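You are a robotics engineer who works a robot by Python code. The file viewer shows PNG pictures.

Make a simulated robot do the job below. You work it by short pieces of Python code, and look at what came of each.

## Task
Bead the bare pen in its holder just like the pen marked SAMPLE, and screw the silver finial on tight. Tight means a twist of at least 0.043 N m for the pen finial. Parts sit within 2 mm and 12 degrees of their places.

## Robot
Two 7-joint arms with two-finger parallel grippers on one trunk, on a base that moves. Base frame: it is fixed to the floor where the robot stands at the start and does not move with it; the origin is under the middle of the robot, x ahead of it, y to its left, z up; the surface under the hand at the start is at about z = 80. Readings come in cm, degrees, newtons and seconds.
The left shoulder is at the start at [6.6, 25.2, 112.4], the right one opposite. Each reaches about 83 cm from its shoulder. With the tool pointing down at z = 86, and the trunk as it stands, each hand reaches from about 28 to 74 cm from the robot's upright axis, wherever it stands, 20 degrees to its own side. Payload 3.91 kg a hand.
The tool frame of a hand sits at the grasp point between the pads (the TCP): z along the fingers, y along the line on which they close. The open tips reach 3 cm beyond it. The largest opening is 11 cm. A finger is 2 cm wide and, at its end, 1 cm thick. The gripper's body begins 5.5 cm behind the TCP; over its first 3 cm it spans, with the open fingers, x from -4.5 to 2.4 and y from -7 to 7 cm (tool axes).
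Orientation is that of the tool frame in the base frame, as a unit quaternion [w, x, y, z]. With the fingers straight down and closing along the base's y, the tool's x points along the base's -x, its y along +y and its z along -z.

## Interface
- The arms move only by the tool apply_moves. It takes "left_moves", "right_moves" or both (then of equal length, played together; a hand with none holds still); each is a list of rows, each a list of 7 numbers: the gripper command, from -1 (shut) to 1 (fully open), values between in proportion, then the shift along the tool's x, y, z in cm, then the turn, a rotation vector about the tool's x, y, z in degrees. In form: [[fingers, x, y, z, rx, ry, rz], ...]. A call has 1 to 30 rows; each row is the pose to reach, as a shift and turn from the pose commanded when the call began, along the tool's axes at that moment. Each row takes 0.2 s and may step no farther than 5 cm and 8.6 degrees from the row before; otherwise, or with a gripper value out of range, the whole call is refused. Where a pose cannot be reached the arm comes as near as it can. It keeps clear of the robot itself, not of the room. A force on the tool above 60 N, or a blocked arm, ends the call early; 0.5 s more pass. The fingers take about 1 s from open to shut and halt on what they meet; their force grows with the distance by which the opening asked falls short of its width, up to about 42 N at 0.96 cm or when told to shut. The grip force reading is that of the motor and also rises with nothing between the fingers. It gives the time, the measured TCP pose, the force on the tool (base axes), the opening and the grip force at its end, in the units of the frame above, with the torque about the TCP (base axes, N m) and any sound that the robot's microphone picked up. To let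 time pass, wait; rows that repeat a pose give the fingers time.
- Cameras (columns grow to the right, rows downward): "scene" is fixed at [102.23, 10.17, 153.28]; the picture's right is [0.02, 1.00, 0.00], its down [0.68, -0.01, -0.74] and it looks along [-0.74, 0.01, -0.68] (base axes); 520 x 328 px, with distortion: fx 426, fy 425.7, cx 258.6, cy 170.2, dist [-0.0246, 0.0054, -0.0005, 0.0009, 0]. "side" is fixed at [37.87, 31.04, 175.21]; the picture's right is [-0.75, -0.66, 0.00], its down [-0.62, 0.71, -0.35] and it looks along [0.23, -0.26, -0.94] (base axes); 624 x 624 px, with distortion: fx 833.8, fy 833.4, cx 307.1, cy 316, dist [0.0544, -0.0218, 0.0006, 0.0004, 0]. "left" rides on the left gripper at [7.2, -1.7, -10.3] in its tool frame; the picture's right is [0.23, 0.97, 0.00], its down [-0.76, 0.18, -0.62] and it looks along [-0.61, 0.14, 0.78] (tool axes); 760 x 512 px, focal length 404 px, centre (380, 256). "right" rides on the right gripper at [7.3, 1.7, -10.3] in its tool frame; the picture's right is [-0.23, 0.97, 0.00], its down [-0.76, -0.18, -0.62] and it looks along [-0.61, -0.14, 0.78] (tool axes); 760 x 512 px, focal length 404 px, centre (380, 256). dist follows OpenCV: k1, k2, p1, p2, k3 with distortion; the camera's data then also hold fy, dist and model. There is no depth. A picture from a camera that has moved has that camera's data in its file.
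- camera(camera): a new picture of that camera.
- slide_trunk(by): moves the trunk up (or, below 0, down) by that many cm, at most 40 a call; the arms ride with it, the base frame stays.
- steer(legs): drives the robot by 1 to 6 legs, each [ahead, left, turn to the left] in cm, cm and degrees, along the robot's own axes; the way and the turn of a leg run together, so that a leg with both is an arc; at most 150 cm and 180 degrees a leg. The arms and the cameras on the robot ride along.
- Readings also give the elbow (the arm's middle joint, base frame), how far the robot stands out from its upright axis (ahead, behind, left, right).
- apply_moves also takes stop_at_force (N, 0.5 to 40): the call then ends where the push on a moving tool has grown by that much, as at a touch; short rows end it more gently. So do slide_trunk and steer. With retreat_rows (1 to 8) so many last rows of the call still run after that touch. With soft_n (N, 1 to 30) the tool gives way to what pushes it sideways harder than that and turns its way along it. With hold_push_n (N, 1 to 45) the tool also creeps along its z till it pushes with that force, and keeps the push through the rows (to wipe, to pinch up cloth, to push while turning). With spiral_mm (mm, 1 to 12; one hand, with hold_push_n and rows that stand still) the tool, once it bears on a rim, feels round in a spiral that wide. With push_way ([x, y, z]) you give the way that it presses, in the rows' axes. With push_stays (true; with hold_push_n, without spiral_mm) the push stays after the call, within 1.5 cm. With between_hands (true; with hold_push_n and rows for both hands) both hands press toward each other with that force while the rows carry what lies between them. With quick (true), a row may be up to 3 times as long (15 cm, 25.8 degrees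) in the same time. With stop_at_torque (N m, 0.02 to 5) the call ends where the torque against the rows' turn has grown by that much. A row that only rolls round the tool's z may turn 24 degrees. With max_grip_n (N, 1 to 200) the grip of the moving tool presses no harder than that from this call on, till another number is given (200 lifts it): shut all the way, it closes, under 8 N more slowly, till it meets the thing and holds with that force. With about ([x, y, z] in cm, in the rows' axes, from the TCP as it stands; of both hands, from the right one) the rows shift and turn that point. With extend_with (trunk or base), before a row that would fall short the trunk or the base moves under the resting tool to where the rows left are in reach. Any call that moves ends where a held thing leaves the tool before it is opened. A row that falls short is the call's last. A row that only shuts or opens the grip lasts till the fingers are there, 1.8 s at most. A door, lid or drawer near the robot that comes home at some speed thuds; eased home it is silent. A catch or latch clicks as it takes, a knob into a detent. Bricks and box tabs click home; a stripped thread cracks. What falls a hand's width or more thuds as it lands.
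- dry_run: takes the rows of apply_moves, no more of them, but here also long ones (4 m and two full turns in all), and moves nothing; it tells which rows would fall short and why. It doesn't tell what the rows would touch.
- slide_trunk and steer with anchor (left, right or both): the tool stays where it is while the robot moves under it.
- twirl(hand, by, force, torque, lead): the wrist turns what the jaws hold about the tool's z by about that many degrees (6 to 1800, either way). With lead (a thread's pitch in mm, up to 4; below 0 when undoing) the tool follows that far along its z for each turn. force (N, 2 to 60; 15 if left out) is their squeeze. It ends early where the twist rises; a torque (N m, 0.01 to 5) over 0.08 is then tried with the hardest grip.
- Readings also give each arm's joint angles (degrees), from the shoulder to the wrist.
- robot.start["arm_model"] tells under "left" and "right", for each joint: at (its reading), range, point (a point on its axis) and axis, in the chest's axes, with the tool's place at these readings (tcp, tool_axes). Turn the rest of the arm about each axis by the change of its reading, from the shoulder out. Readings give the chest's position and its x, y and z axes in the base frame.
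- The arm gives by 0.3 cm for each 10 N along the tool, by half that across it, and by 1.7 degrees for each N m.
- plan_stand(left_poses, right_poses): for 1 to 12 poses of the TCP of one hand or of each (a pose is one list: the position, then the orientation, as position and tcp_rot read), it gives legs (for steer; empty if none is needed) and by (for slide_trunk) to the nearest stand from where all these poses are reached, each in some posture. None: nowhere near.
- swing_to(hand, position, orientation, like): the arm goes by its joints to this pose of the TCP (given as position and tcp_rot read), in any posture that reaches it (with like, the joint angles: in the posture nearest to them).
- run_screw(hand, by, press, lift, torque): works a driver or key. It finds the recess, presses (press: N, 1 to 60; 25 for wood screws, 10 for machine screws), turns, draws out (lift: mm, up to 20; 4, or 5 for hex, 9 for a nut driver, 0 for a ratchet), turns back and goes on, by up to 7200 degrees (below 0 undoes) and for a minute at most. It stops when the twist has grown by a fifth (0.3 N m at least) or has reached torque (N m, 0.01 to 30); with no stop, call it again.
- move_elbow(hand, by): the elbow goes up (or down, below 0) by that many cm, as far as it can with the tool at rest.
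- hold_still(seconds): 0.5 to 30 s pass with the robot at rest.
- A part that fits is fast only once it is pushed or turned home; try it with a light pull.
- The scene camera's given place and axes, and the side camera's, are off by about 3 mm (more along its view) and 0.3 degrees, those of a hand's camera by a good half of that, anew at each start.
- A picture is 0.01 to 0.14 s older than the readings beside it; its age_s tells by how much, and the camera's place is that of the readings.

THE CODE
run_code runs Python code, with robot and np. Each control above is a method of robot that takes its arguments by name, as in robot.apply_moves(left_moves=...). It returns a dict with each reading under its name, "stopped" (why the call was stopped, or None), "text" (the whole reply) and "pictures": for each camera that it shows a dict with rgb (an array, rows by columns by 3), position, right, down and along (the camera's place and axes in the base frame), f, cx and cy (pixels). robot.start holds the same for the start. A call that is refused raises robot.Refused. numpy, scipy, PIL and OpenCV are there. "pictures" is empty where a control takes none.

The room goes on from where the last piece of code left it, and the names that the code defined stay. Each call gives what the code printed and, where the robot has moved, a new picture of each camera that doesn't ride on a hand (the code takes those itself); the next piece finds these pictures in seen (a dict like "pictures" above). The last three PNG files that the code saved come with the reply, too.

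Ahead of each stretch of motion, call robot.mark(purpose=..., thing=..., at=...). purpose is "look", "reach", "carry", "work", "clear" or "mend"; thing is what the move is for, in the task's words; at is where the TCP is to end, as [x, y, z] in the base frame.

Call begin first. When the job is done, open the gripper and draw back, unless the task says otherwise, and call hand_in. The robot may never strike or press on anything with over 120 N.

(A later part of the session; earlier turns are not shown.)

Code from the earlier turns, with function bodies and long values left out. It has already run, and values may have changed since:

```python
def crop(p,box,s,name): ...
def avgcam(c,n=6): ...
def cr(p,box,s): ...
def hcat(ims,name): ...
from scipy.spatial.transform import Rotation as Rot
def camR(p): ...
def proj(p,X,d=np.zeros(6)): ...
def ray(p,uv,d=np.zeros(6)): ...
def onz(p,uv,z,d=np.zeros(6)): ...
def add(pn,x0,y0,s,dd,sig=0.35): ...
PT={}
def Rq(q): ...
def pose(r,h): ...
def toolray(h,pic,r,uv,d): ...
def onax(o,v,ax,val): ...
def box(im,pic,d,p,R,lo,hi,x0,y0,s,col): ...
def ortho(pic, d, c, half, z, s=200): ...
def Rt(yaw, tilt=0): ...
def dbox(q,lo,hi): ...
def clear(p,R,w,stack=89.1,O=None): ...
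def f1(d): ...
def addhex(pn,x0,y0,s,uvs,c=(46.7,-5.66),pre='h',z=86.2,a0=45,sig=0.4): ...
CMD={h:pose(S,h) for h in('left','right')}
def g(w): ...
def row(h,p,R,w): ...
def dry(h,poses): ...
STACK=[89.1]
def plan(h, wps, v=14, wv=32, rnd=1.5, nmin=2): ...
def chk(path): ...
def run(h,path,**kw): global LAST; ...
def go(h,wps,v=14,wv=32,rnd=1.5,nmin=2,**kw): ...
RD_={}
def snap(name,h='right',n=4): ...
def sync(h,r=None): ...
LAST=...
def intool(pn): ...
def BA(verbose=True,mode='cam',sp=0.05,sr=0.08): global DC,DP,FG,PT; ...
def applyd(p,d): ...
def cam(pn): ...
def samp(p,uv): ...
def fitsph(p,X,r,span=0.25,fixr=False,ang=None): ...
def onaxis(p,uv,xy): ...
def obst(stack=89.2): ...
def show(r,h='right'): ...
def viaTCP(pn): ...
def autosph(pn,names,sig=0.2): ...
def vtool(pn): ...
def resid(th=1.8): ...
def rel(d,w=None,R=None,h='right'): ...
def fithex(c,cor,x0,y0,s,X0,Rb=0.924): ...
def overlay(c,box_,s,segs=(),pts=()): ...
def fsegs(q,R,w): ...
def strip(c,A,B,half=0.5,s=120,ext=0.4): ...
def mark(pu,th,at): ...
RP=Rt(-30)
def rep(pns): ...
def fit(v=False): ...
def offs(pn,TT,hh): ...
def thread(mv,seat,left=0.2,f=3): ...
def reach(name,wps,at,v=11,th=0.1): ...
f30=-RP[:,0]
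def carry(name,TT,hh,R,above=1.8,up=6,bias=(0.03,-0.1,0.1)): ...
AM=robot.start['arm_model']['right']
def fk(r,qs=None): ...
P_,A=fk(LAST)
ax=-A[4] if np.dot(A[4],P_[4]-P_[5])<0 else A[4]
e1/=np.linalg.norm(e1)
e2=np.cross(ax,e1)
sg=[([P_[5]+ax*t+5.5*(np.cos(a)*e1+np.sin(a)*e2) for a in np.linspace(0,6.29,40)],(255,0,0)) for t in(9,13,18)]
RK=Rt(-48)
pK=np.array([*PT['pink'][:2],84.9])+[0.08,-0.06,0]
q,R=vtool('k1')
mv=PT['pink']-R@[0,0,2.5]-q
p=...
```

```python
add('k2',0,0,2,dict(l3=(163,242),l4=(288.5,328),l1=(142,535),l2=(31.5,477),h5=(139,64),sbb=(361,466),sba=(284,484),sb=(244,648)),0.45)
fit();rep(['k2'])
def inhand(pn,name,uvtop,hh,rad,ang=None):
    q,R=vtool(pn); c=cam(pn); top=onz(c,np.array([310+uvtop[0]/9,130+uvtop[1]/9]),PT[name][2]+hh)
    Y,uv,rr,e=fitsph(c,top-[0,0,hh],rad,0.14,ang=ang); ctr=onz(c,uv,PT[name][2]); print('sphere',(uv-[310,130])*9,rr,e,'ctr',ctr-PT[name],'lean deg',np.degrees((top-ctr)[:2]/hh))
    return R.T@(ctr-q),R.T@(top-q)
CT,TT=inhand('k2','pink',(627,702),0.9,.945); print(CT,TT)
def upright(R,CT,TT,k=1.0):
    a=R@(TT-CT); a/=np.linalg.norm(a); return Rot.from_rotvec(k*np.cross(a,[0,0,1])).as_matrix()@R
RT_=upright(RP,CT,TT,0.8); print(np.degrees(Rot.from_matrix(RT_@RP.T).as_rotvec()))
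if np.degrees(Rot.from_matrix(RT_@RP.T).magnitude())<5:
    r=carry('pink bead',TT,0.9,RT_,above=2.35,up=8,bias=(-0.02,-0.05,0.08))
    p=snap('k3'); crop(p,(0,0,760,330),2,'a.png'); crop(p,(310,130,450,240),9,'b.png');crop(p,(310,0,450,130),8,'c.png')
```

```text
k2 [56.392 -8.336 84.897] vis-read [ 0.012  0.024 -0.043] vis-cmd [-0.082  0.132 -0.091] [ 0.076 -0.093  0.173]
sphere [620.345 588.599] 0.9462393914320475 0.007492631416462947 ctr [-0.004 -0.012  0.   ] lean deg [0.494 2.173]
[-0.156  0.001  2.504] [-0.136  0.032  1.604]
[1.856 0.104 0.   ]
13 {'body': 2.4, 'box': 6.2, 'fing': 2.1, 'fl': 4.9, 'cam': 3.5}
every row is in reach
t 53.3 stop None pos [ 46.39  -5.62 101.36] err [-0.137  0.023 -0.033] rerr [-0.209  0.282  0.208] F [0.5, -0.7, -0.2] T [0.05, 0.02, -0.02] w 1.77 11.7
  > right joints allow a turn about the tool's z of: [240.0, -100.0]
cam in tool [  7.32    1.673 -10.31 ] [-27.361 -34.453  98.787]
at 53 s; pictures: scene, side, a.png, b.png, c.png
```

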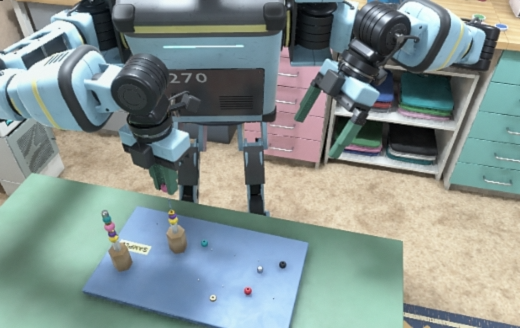

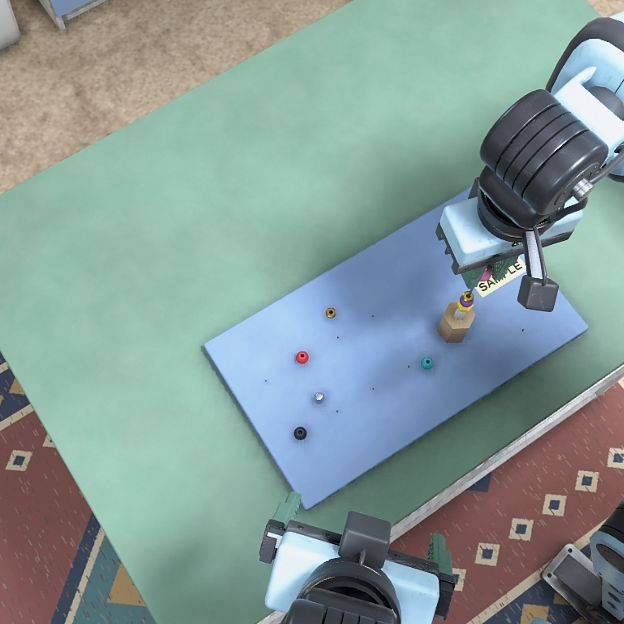

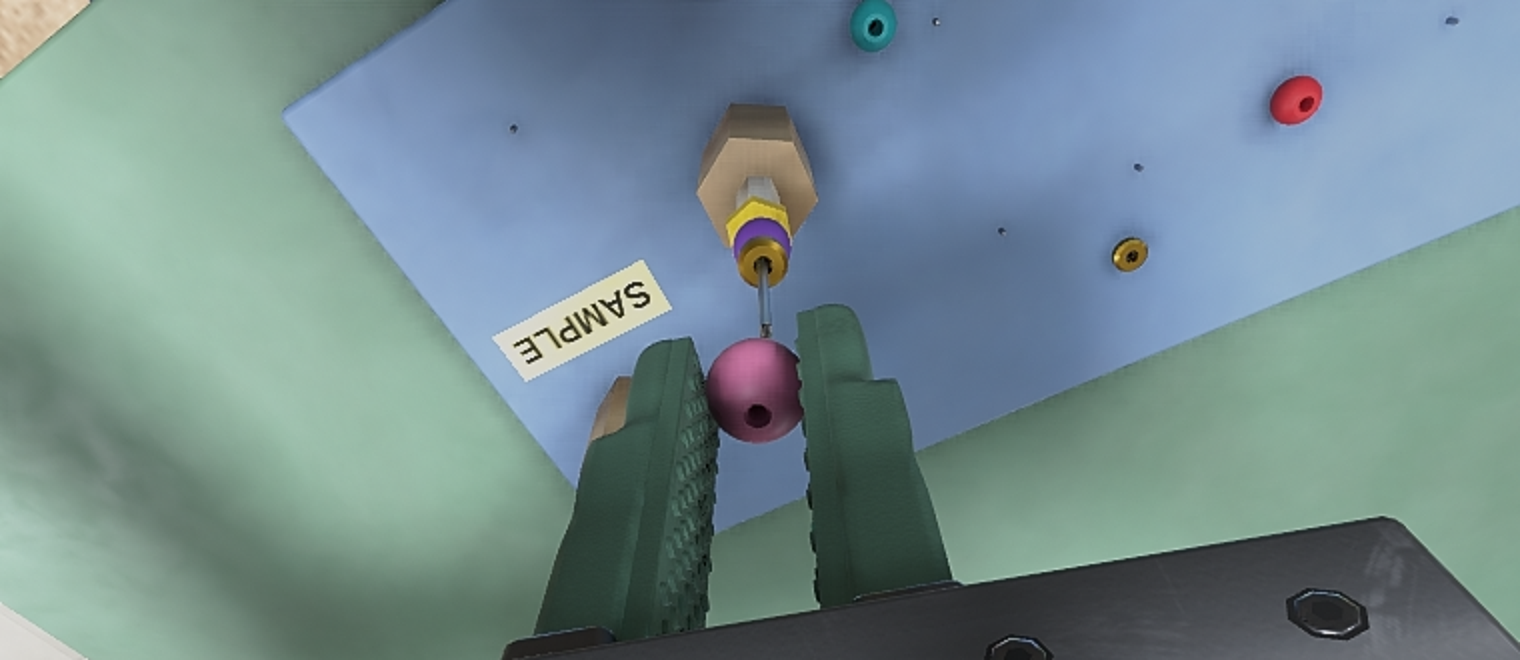

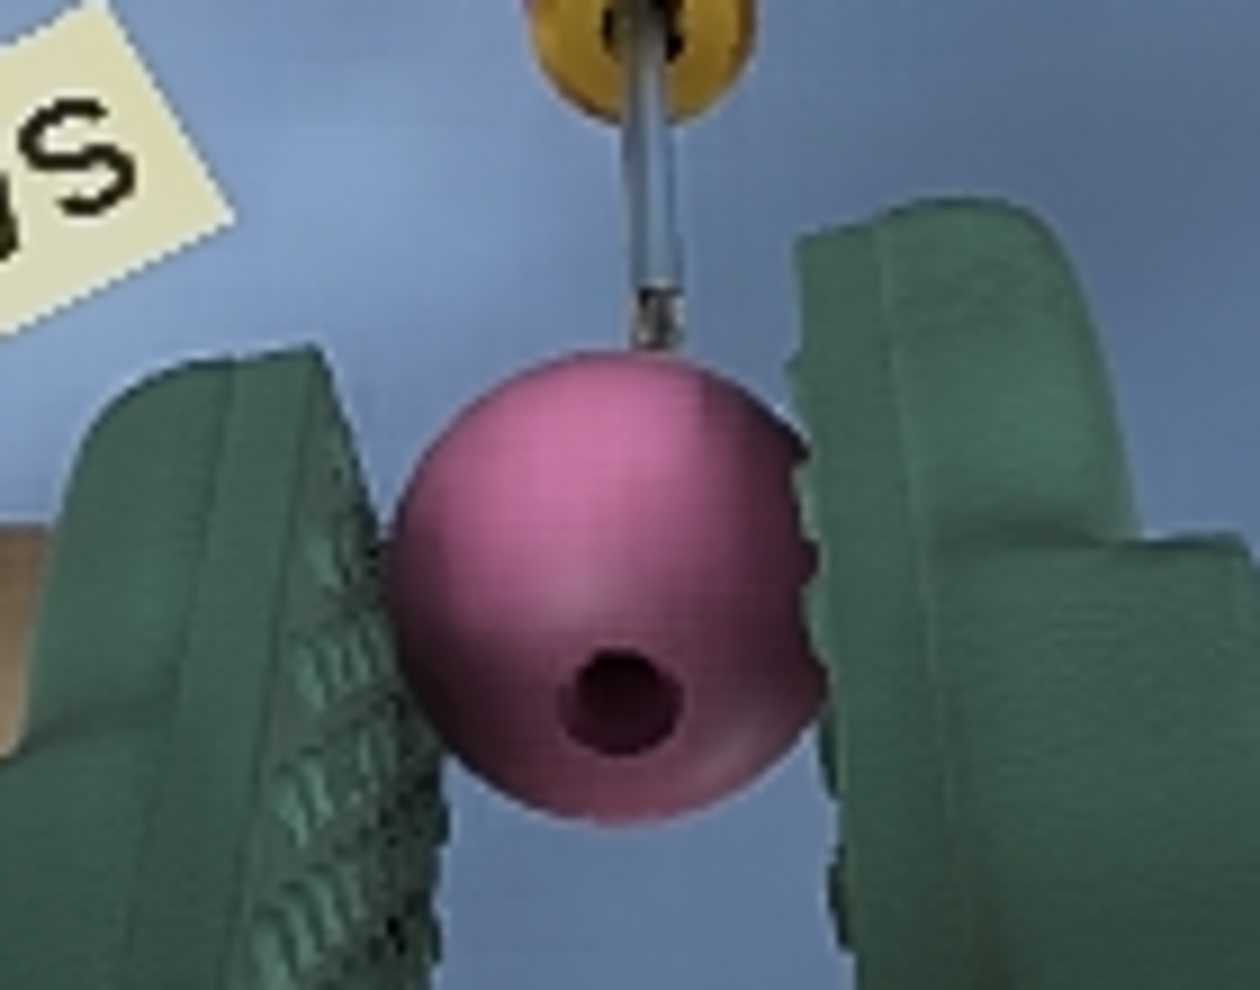

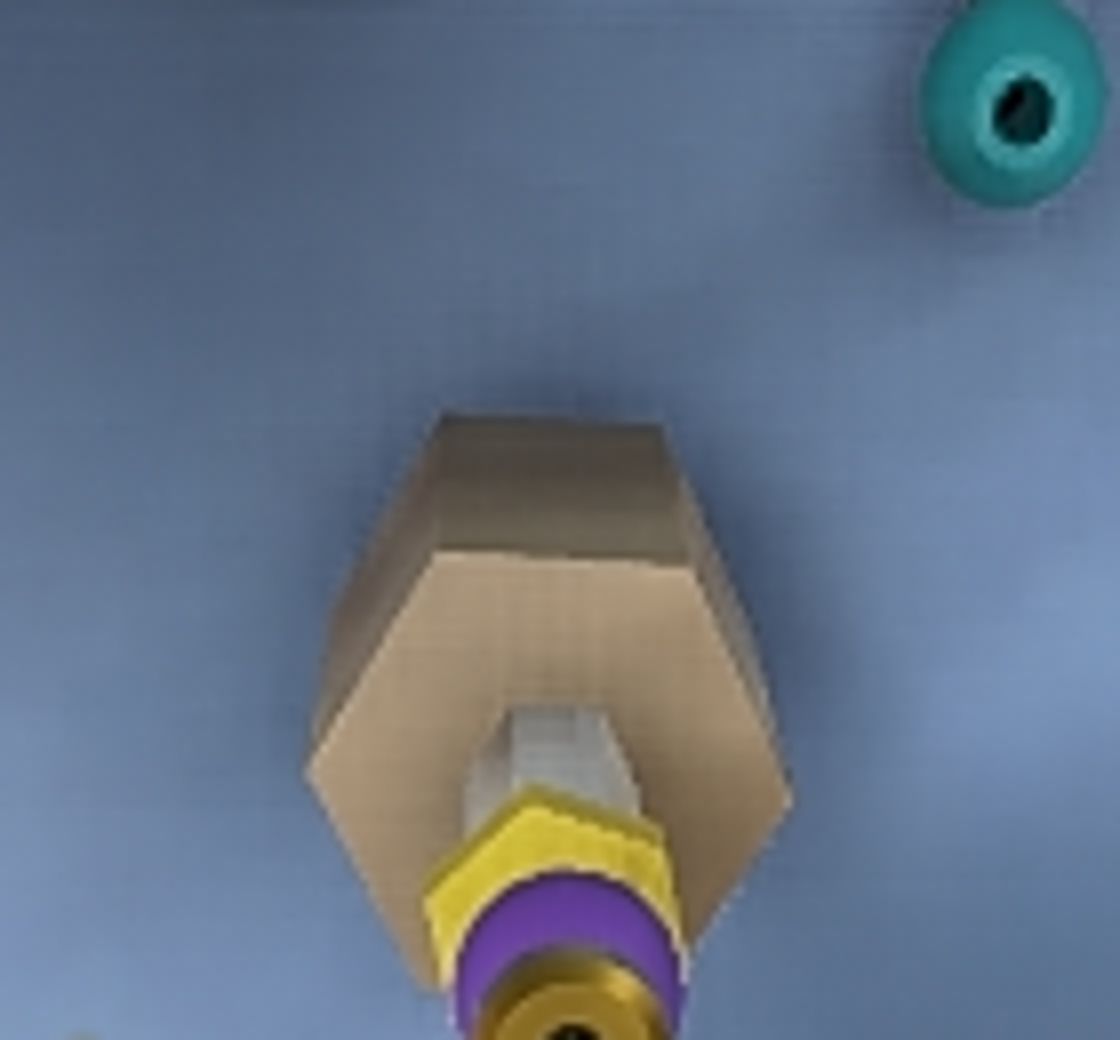

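```python
add('k3',310,0,8,dict(h2=(437,551),h1=(692,568),h0=(796,800),h3=(304,773),hb2=(444,413)),0.25)
add('k3',310,130,9,dict(rodt=(659,354),l4=(238,216)),0.4)
add('k3',0,0,2,dict(d1=(514,129),d5=(1002,231),d7=(1138.5,167.5),sp2=(1130,254.5),l2=(491.5,337),l1=(526,382),d2=(937,21),d6=(1452,20.5)),0.45)
fit();autosph('k3',['red','teal']);fit();resid();rep(['k3'])
CT,TT=inhand('k2','pink',(622,702),0.9,.945)
def offs2(pn,CT,TT):
    q,R=vtool(pn); bot=q+R@(2*CT-TT); print('rodt',PT['rodt'],'rodb',PT['rodb'],'move bot',PT['rodt']-bot,'top',PT['rodt']-q-R@TT); return PT['rodt']-bot
mv=offs2('k3',CT,TT)
if np.hypot(*mv[:2])<0.25:
    r=thread(mv,PT['rodb'][2]+3.1)
    p=snap('k4'); a=cr(p,(290,60,460,270),5); p=snap('l9','left'); hcat([a,cr(p,(250,150,350,280),8)],'a.png')
```

```text
y1 h4 [485.571  95.286] [0.033 0.654]
y1 rodt [545.286 139.429] [0.59  0.245]
y2 sa [256.2  97. ] [0.563 0.096]
s3 h0 [410.375  90.25 ] [0.005 0.476]
k1 sb [138.   282.75] [ 1.035 -0.309]
k3 [ 46.373  -5.664 101.29 ] vis-read [-0.017 -0.044 -0.07 ] vis-cmd [-0.154 -0.021 -0.103] [-0.168  0.26   0.219]
sphere [619.69  588.214] 0.9442152559773096 0.010237663381580497 ctr [-0.007 -0.013  0.   ] lean deg [-0.363  1.564]
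rodt [46.687 -5.573 96.458] rodb [46.704 -5.57  89.296] move bot [ 0.19   0.092 -1.423] top [ 0.202  0.099 -3.224]
t 57.3 stop None pos [46.65 -5.47 96.01] err [-0.076  0.079 -0.098] rerr [-0.178  0.391  0.321] F [0.1, -0.5, 0.7] T [-0.02, 0.02, 0.0] w 1.77 12.0
  > right joints allow a turn about the tool's z of: [240.0, -100.0]
cam in tool [  7.339   1.641 -10.518] [-27.595 -34.551  98.831]
cam in tool [  7.191  -1.674 -10.207] [-32.612 -25.787  73.807]
at 57 s; pictures: scene, side, a.png
```

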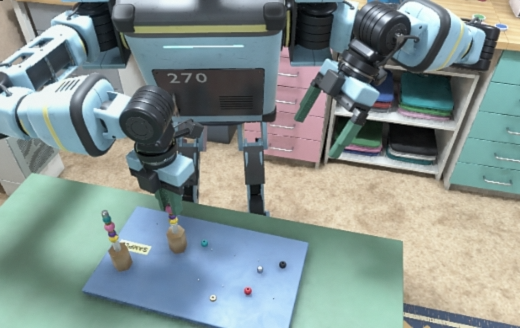

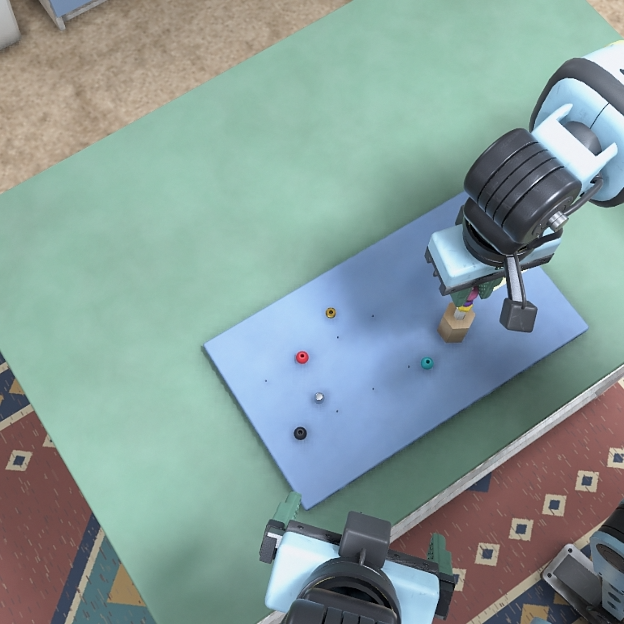

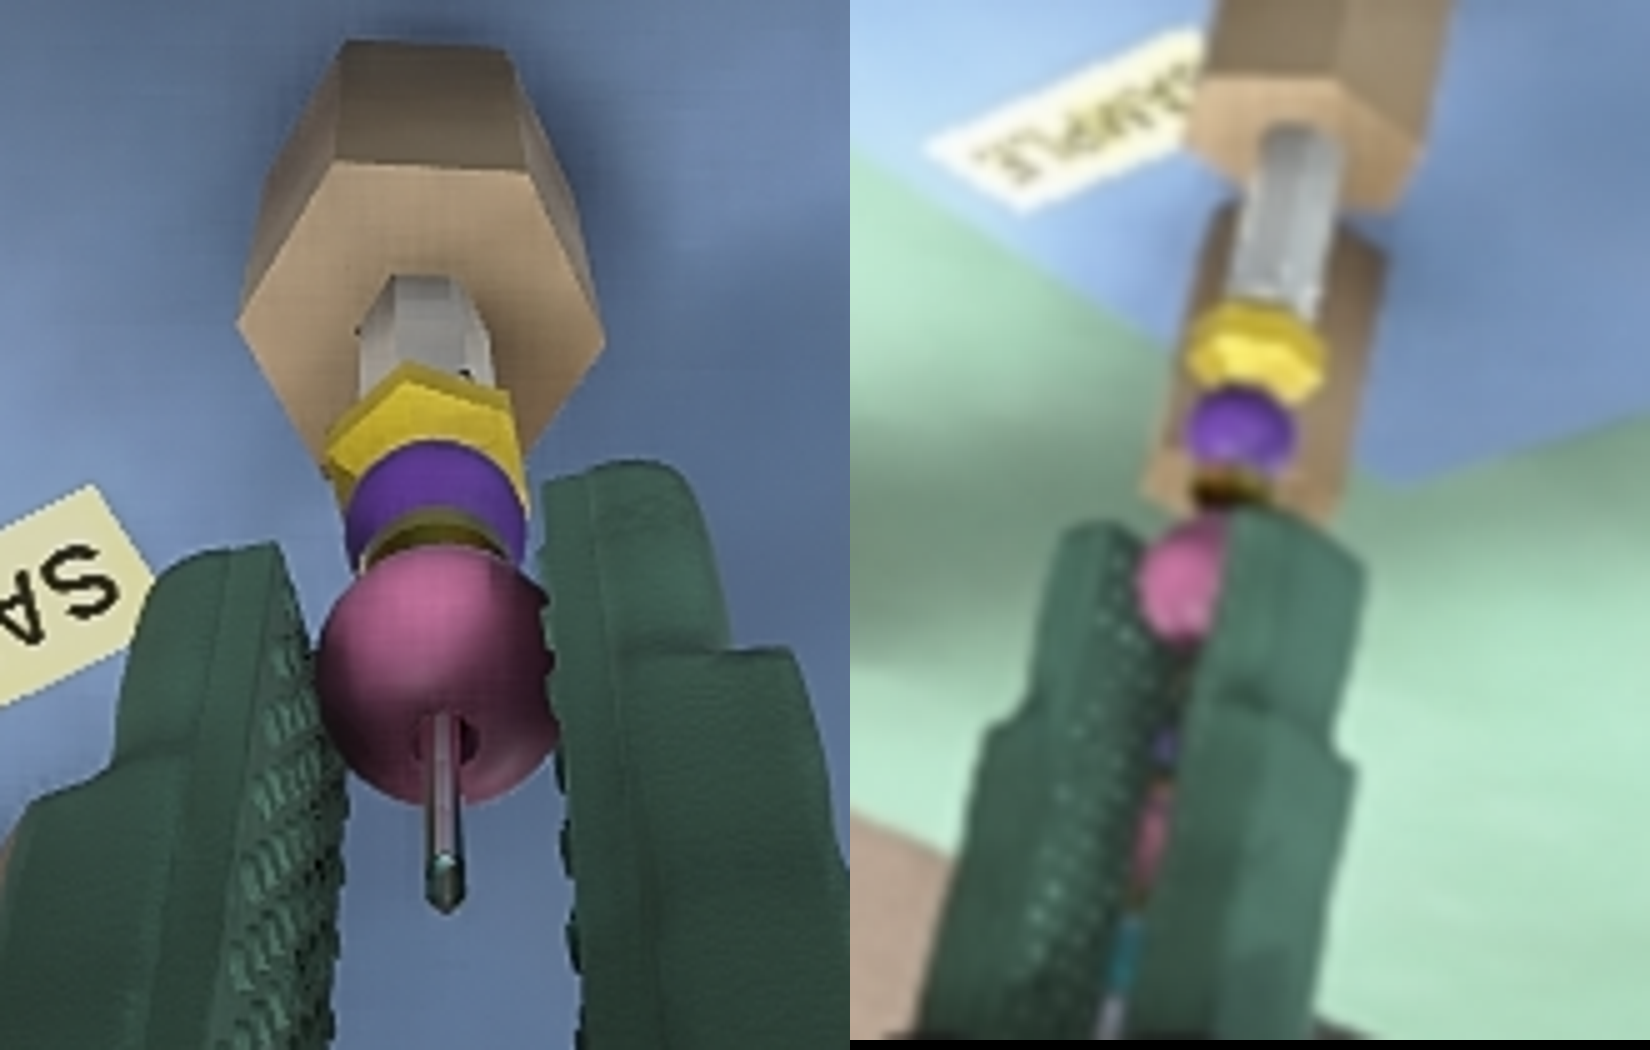

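```python
mark('clear','pink bead',CMD['right'][0]+[0,0,4.5])
r=run('right',[rel([0,0,0],2.8)])
STACK[0]=94.2
pS=np.array([*PT['sp2'][:2],84.6])+[0.08,-0.08,0]
r=reach('second gold spacer',[rel(f30*0.6+[0,0,2.2]),rel(f30*4+[0,0,2.2]),([pS[0]-0.8,pS[1]-0.8,92],RP,2.4),(pS+[0,0,4],RP,2.4),(pS+[0,0,1.5],RP,2.4)],pS,v=12)
p=snap('t1'); crop(p,(0,0,760,330),2,'a.png'); crop(p,(310,130,450,240),9,'b.png')
```

```text
t 57.9 stop None pos [46.65 -5.47 96.01] err [-0.076  0.079 -0.098] rerr [-0.178  0.391  0.321] F [0.7, 0.5, -1.0] T [-0.01, 0.02, -0.01] w 2.75 0.0
  > right joints allow a turn about the tool's z of: [240.0, -100.0]
13 {'body': 4.7, 'box': 7.6, 'fing': 1.0, 'fl': 9.2, 'cam': 8.5}
every row is in reach
t 60.9 stop None pos [59.06  2.3  85.78] err [ 0.041  0.003 -0.32 ] rerr [0.17  0.192 0.344] F [-0.1, -0.4, -0.8] T [-0.03, 0.01, 0.04] w 2.46 0.0
  > right joints allow a turn about the tool's z of: [270.0, -70.0]
cam in tool [  7.238   1.726 -10.577] [-27.483 -34.523  98.711]
at 61 s; pictures: scene, side, a.png, b.png
```

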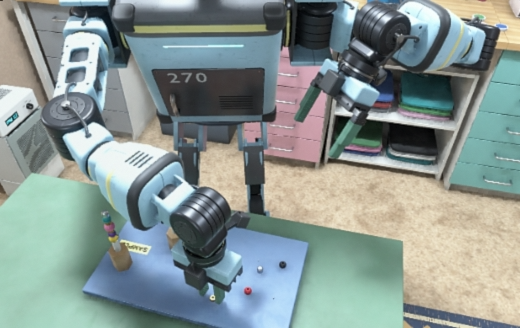

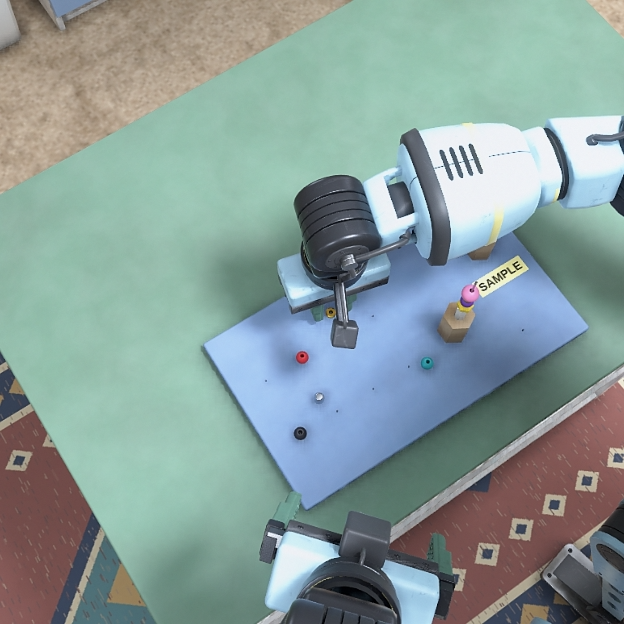

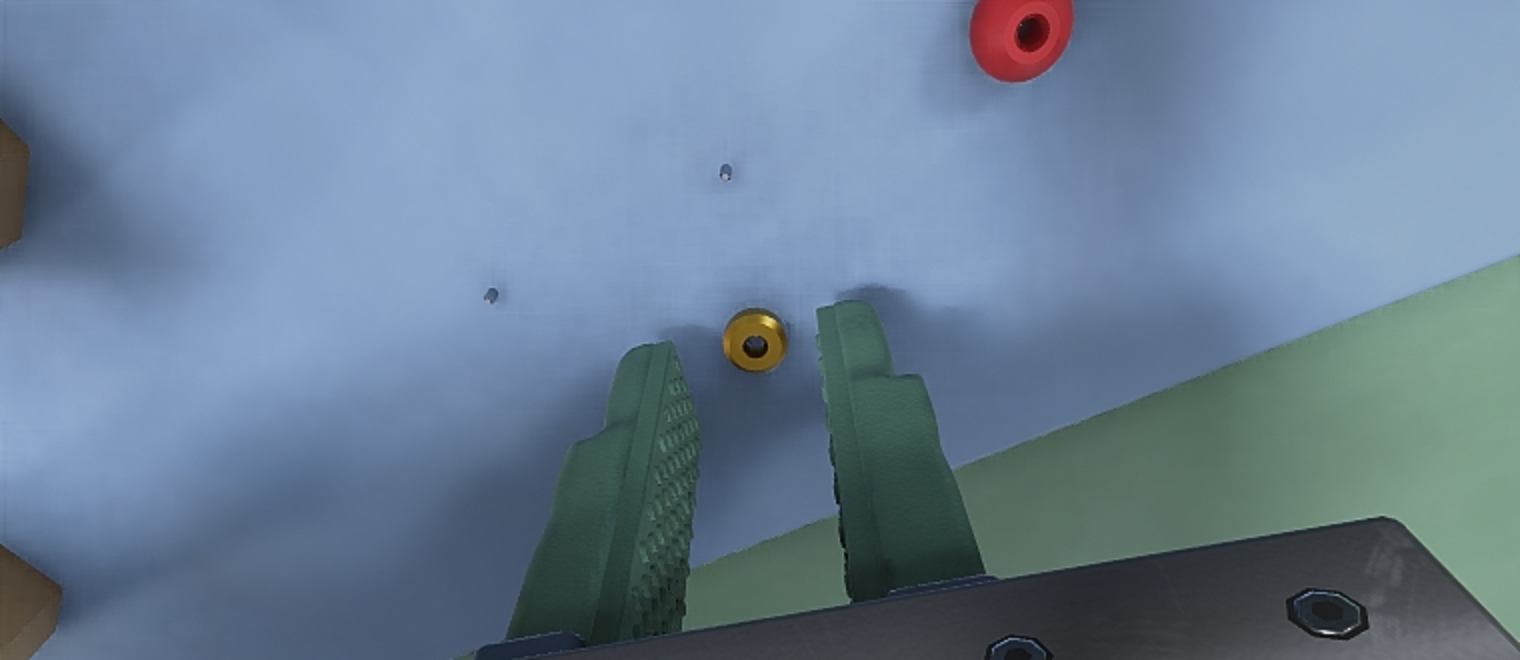

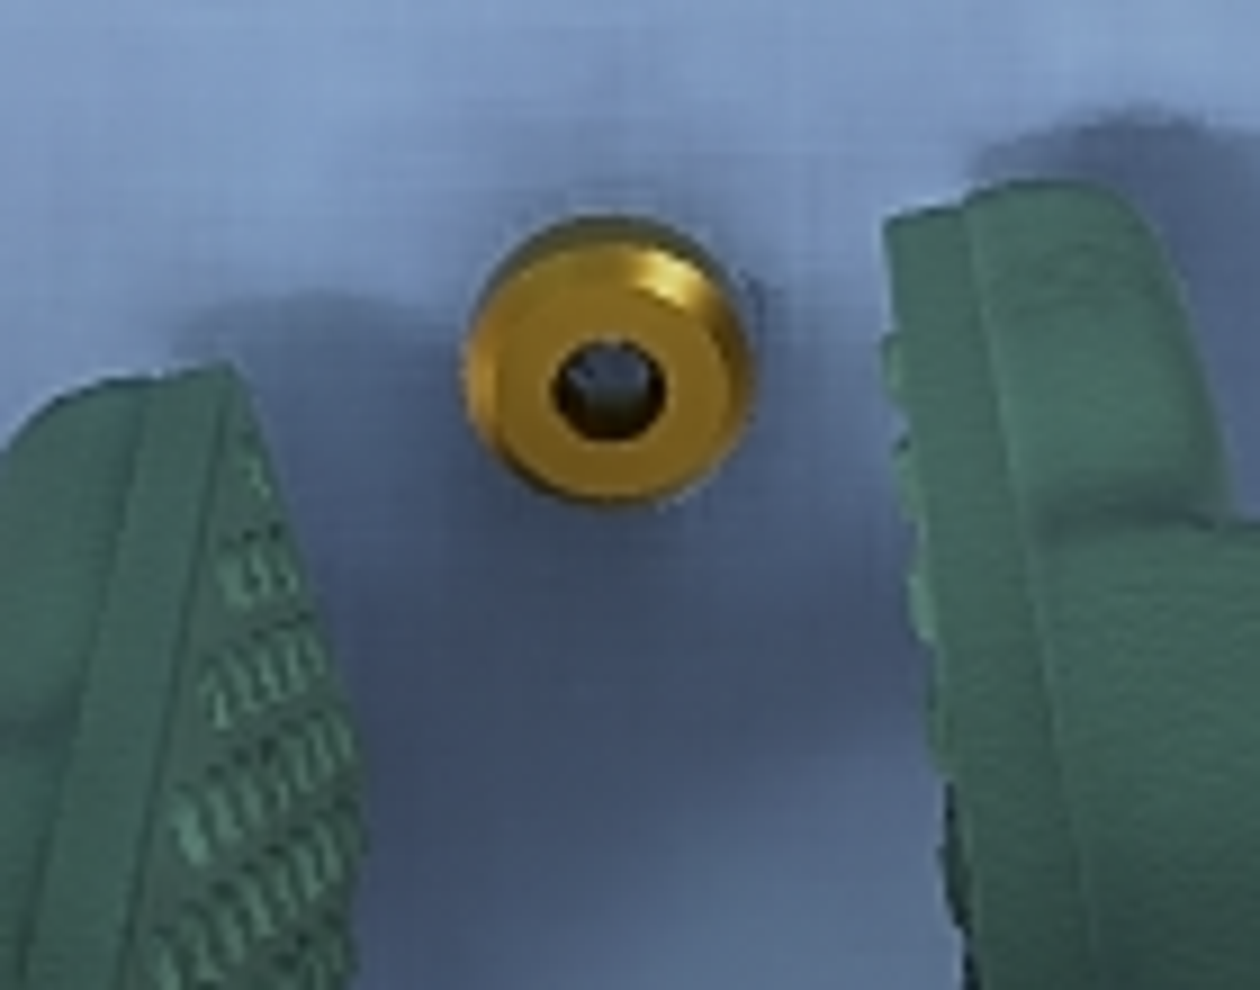

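```python
add('t1',0,0,2,dict(d5=(491,295.5),d7=(726,172),hb0=(29,149),hb5=(22,237),sbe=(63,585)),0.45)
add('s1',0,0,2,dict(hb0=(488,68),hb5=(451,164),sbe=(374,543)),0.45)
add('s2',0,0,2,dict(hb0=(458,87),hb5=(419,193),sbe=(346,587)),0.45)
add('k1',0,0,2,dict(sbe=(456,461)),0.45);add('k2',0,0,2,dict(sbe=(440,515)),0.45)
add('p1',0,0,2,dict(hb0=(186,369)),0.45);add('p2',0,0,2,dict(hb0=(139,405)),0.45)
add('t1',310,130,9,dict(sp2=(609,361)),0.2)
fit();resid();rep(['t1'])
q,R=vtool('t1'); mv=PT['sp2']-R@[0,0,2.78]-q; print(mv,PT['sp2'])
if np.hypot(*mv[:2])<0.25 and 1.1<-mv[2]<1.6:
    r=run('right',[rel([mv[0],mv[1],mv[2]*z/1.6]) for z in (0.25,0.65,1.0,1.25,1.42,1.53,1.6)],stop_at_force=3)
    if not r['stopped']:
        r=run('right',[rel([0,0,0],0)],max_grip_n=14)
    p=snap('t2'); crop(p,(0,0,760,330),2,'a.png'); crop(p,(310,130,450,240),9,'b.png')
```

```text
y1 h4 [485.571  95.286] [0.026 0.656]
y1 rodt [545.286 139.429] [0.588 0.246]
y2 sa [256.2  97. ] [0.568 0.084]
s3 h0 [410.375  90.25 ] [0.004 0.483]
k1 sb [138.   282.75] [ 1.133 -0.307]
t1 [59.026  2.316 85.82 ] vis-read [-0.034  0.016  0.04 ] vis-cmd [ 0.008  0.02  -0.28 ] [0.103 0.17  0.351]
[-0.075  0.054 -1.245] [58.943  2.375 81.795]
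t 62.5 stop None pos [58.7   2.4  84.77] err [-0.243  0.05  -0.085] rerr [0.251 0.051 0.344] F [-0.6, 0.1, 0.3] T [0.0, 0.05, -0.01] w 2.46 0.1
  > right joints allow a turn about the tool's z of: [270.0, -70.0]
t 63.9 stop None pos [58.71  2.39 84.76] err [-0.233  0.04  -0.095] rerr [0.251 0.051 0.344] F [-0.1, 0.3, 0.3] T [0.01, -0.02, -0.01] w 1.18 16.5
  > right joints allow a turn about the tool's z of: [270.0, -70.0]
cam in tool [  7.076   1.697 -10.473] [-27.373 -34.529  98.83 ]
at 64 s; pictures: scene, side, a.png, b.png
```

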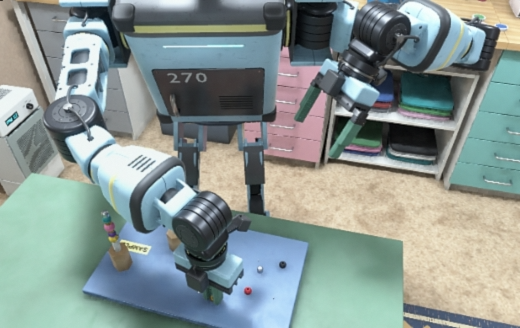

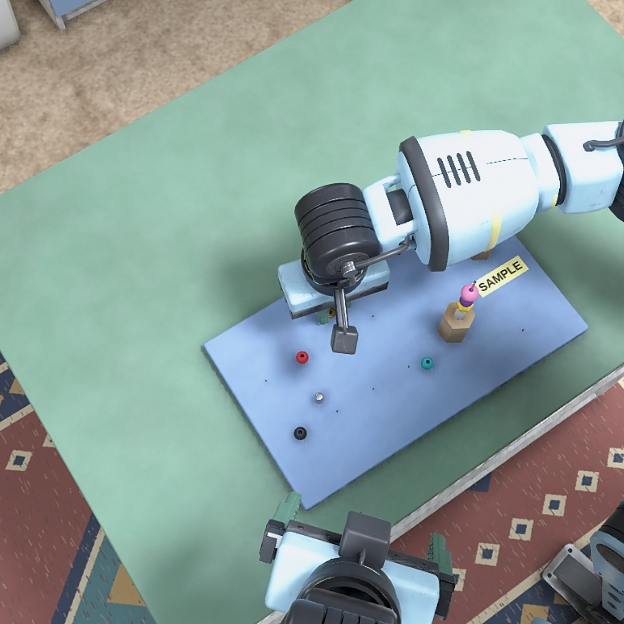

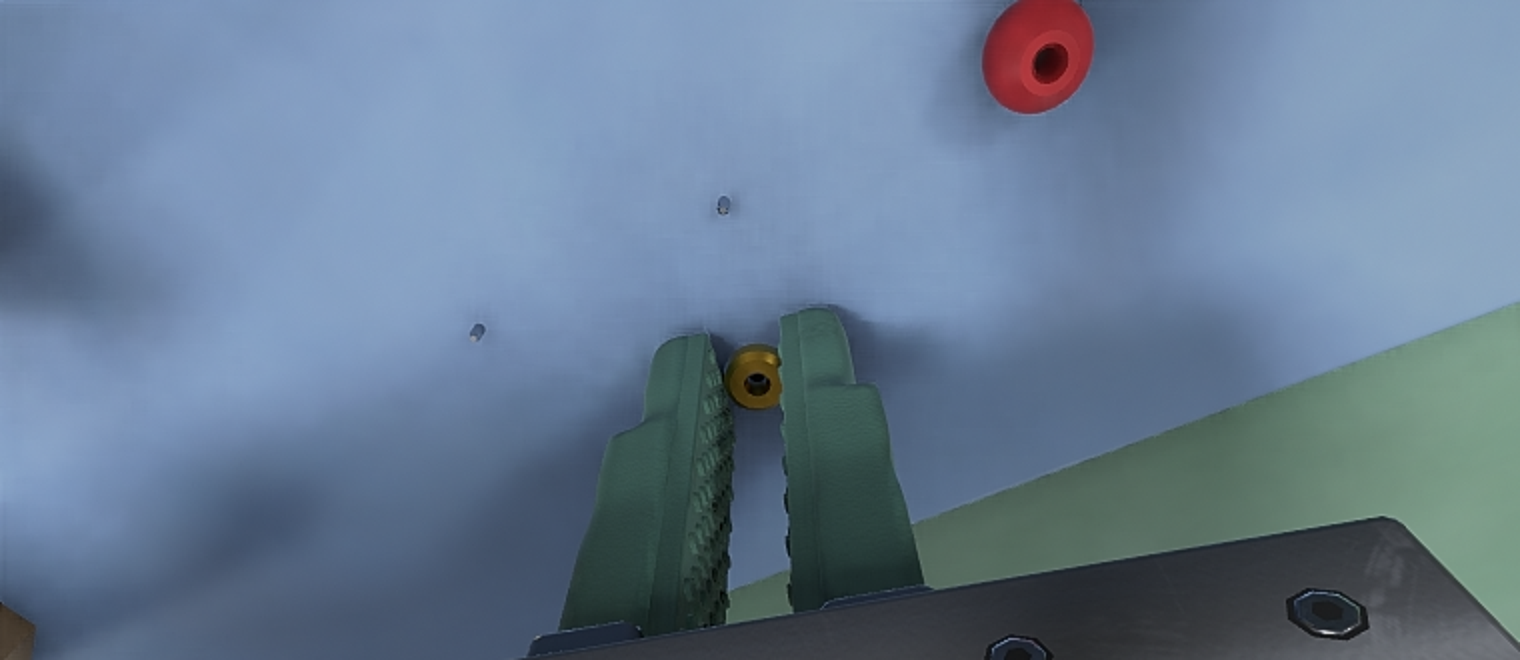

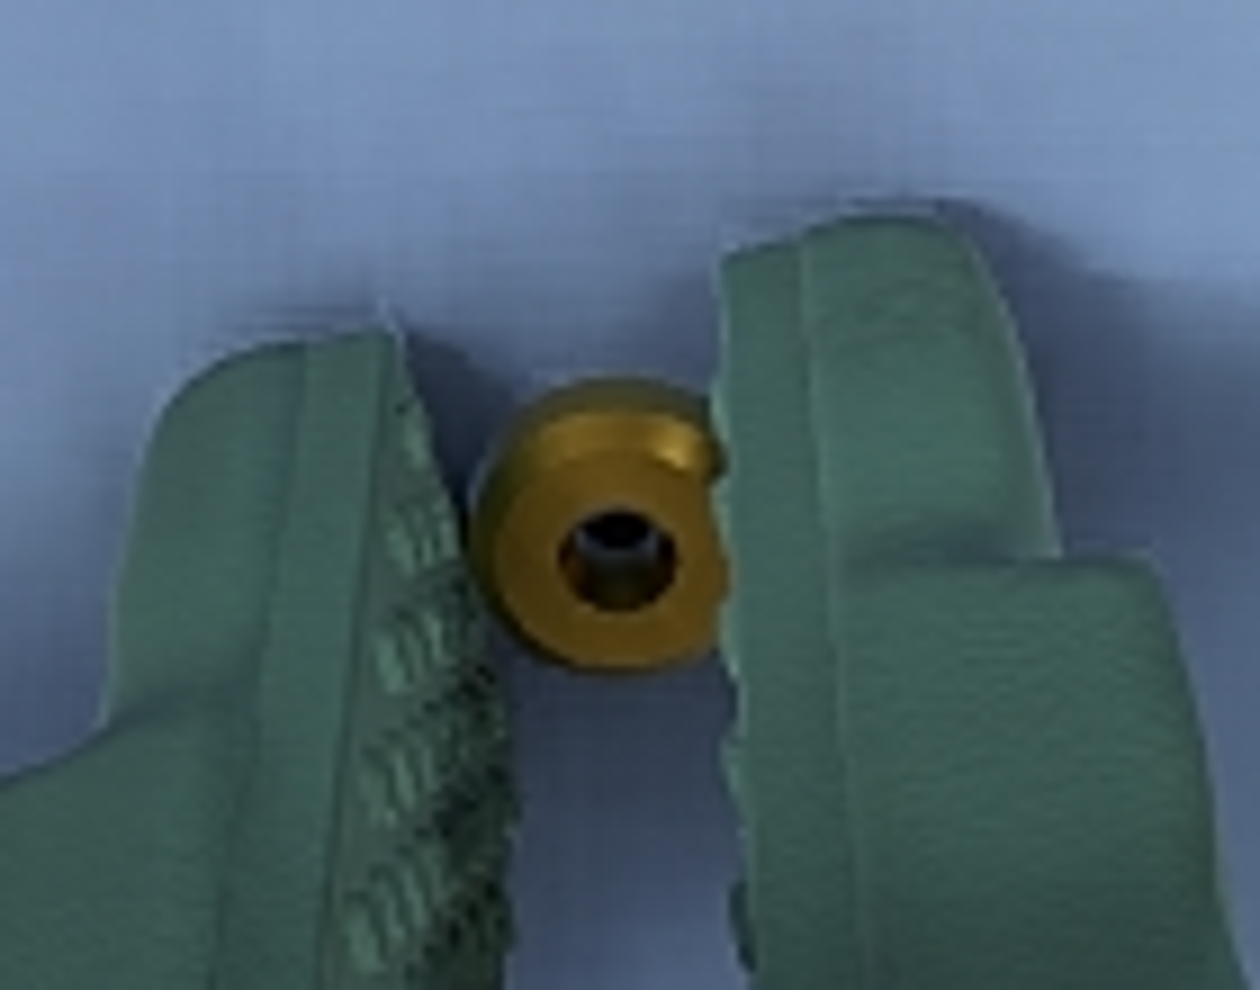

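```python
add('t2',0,0,2,dict(d5=(477,332.5),d7=(723.5,205.5),sbe=(36,626)),0.45)
fit();autosph('t2',['red']);fit();rep(['t2'])
q,R=vtool('t2'); top=onz(cam('t2'),np.array([310+617/9,130+560/9]),PT['sp2'][2]+.25); TT=R.T@(top-q); print(top-PT['sp2'],TT)
q,R=vtool('s2'); top=onz(cam('s2'),np.array([310+607/9,130+548/9]),PT['sp1'][2]+.25); print(R.T@(top-q))
```

```text
t2 [58.854  2.447 84.737] vis-read [ 0.144  0.057 -0.023] vis-cmd [-0.089  0.096 -0.118] [0.258 0.034 0.288]
[0.032 0.021 0.25 ] [-0.125 -0.005  2.68 ]
[ 0.022 -0.012  2.528]
at 64 s; pictures: none, as the robot has not moved
```

```python
r=carry('second gold spacer',TT,0.25,RP,above=1.55,up=3,bias=(0.05,0.0,0.08))
p=snap('t3'); crop(p,(0,0,760,330),2,'a.png'); crop(p,(310,130,450,240),9,'b.png');crop(p,(310,0,450,130),8,'c.png')
```

```text
14 {'body': 4.4, 'box': 9.3, 'fing': 1.8, 'fl': 9.0, 'cam': 9.3}
every row is in reach
t 67.0 stop None pos [ 46.52  -5.39 101.12] err [-0.105  0.119  0.1  ] rerr [0.251 0.051 0.344] F [-1.4, -0.3, -0.3] T [0.0, 0.02, -0.02] w 1.18 16.3
  > right joints allow a turn about the tool's z of: [240.0, -100.0]
cam in tool [  7.247   1.634 -10.353] [-27.508 -34.6    98.874]
at 67 s; pictures: scene, side, a.png, b.png, c.png
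```

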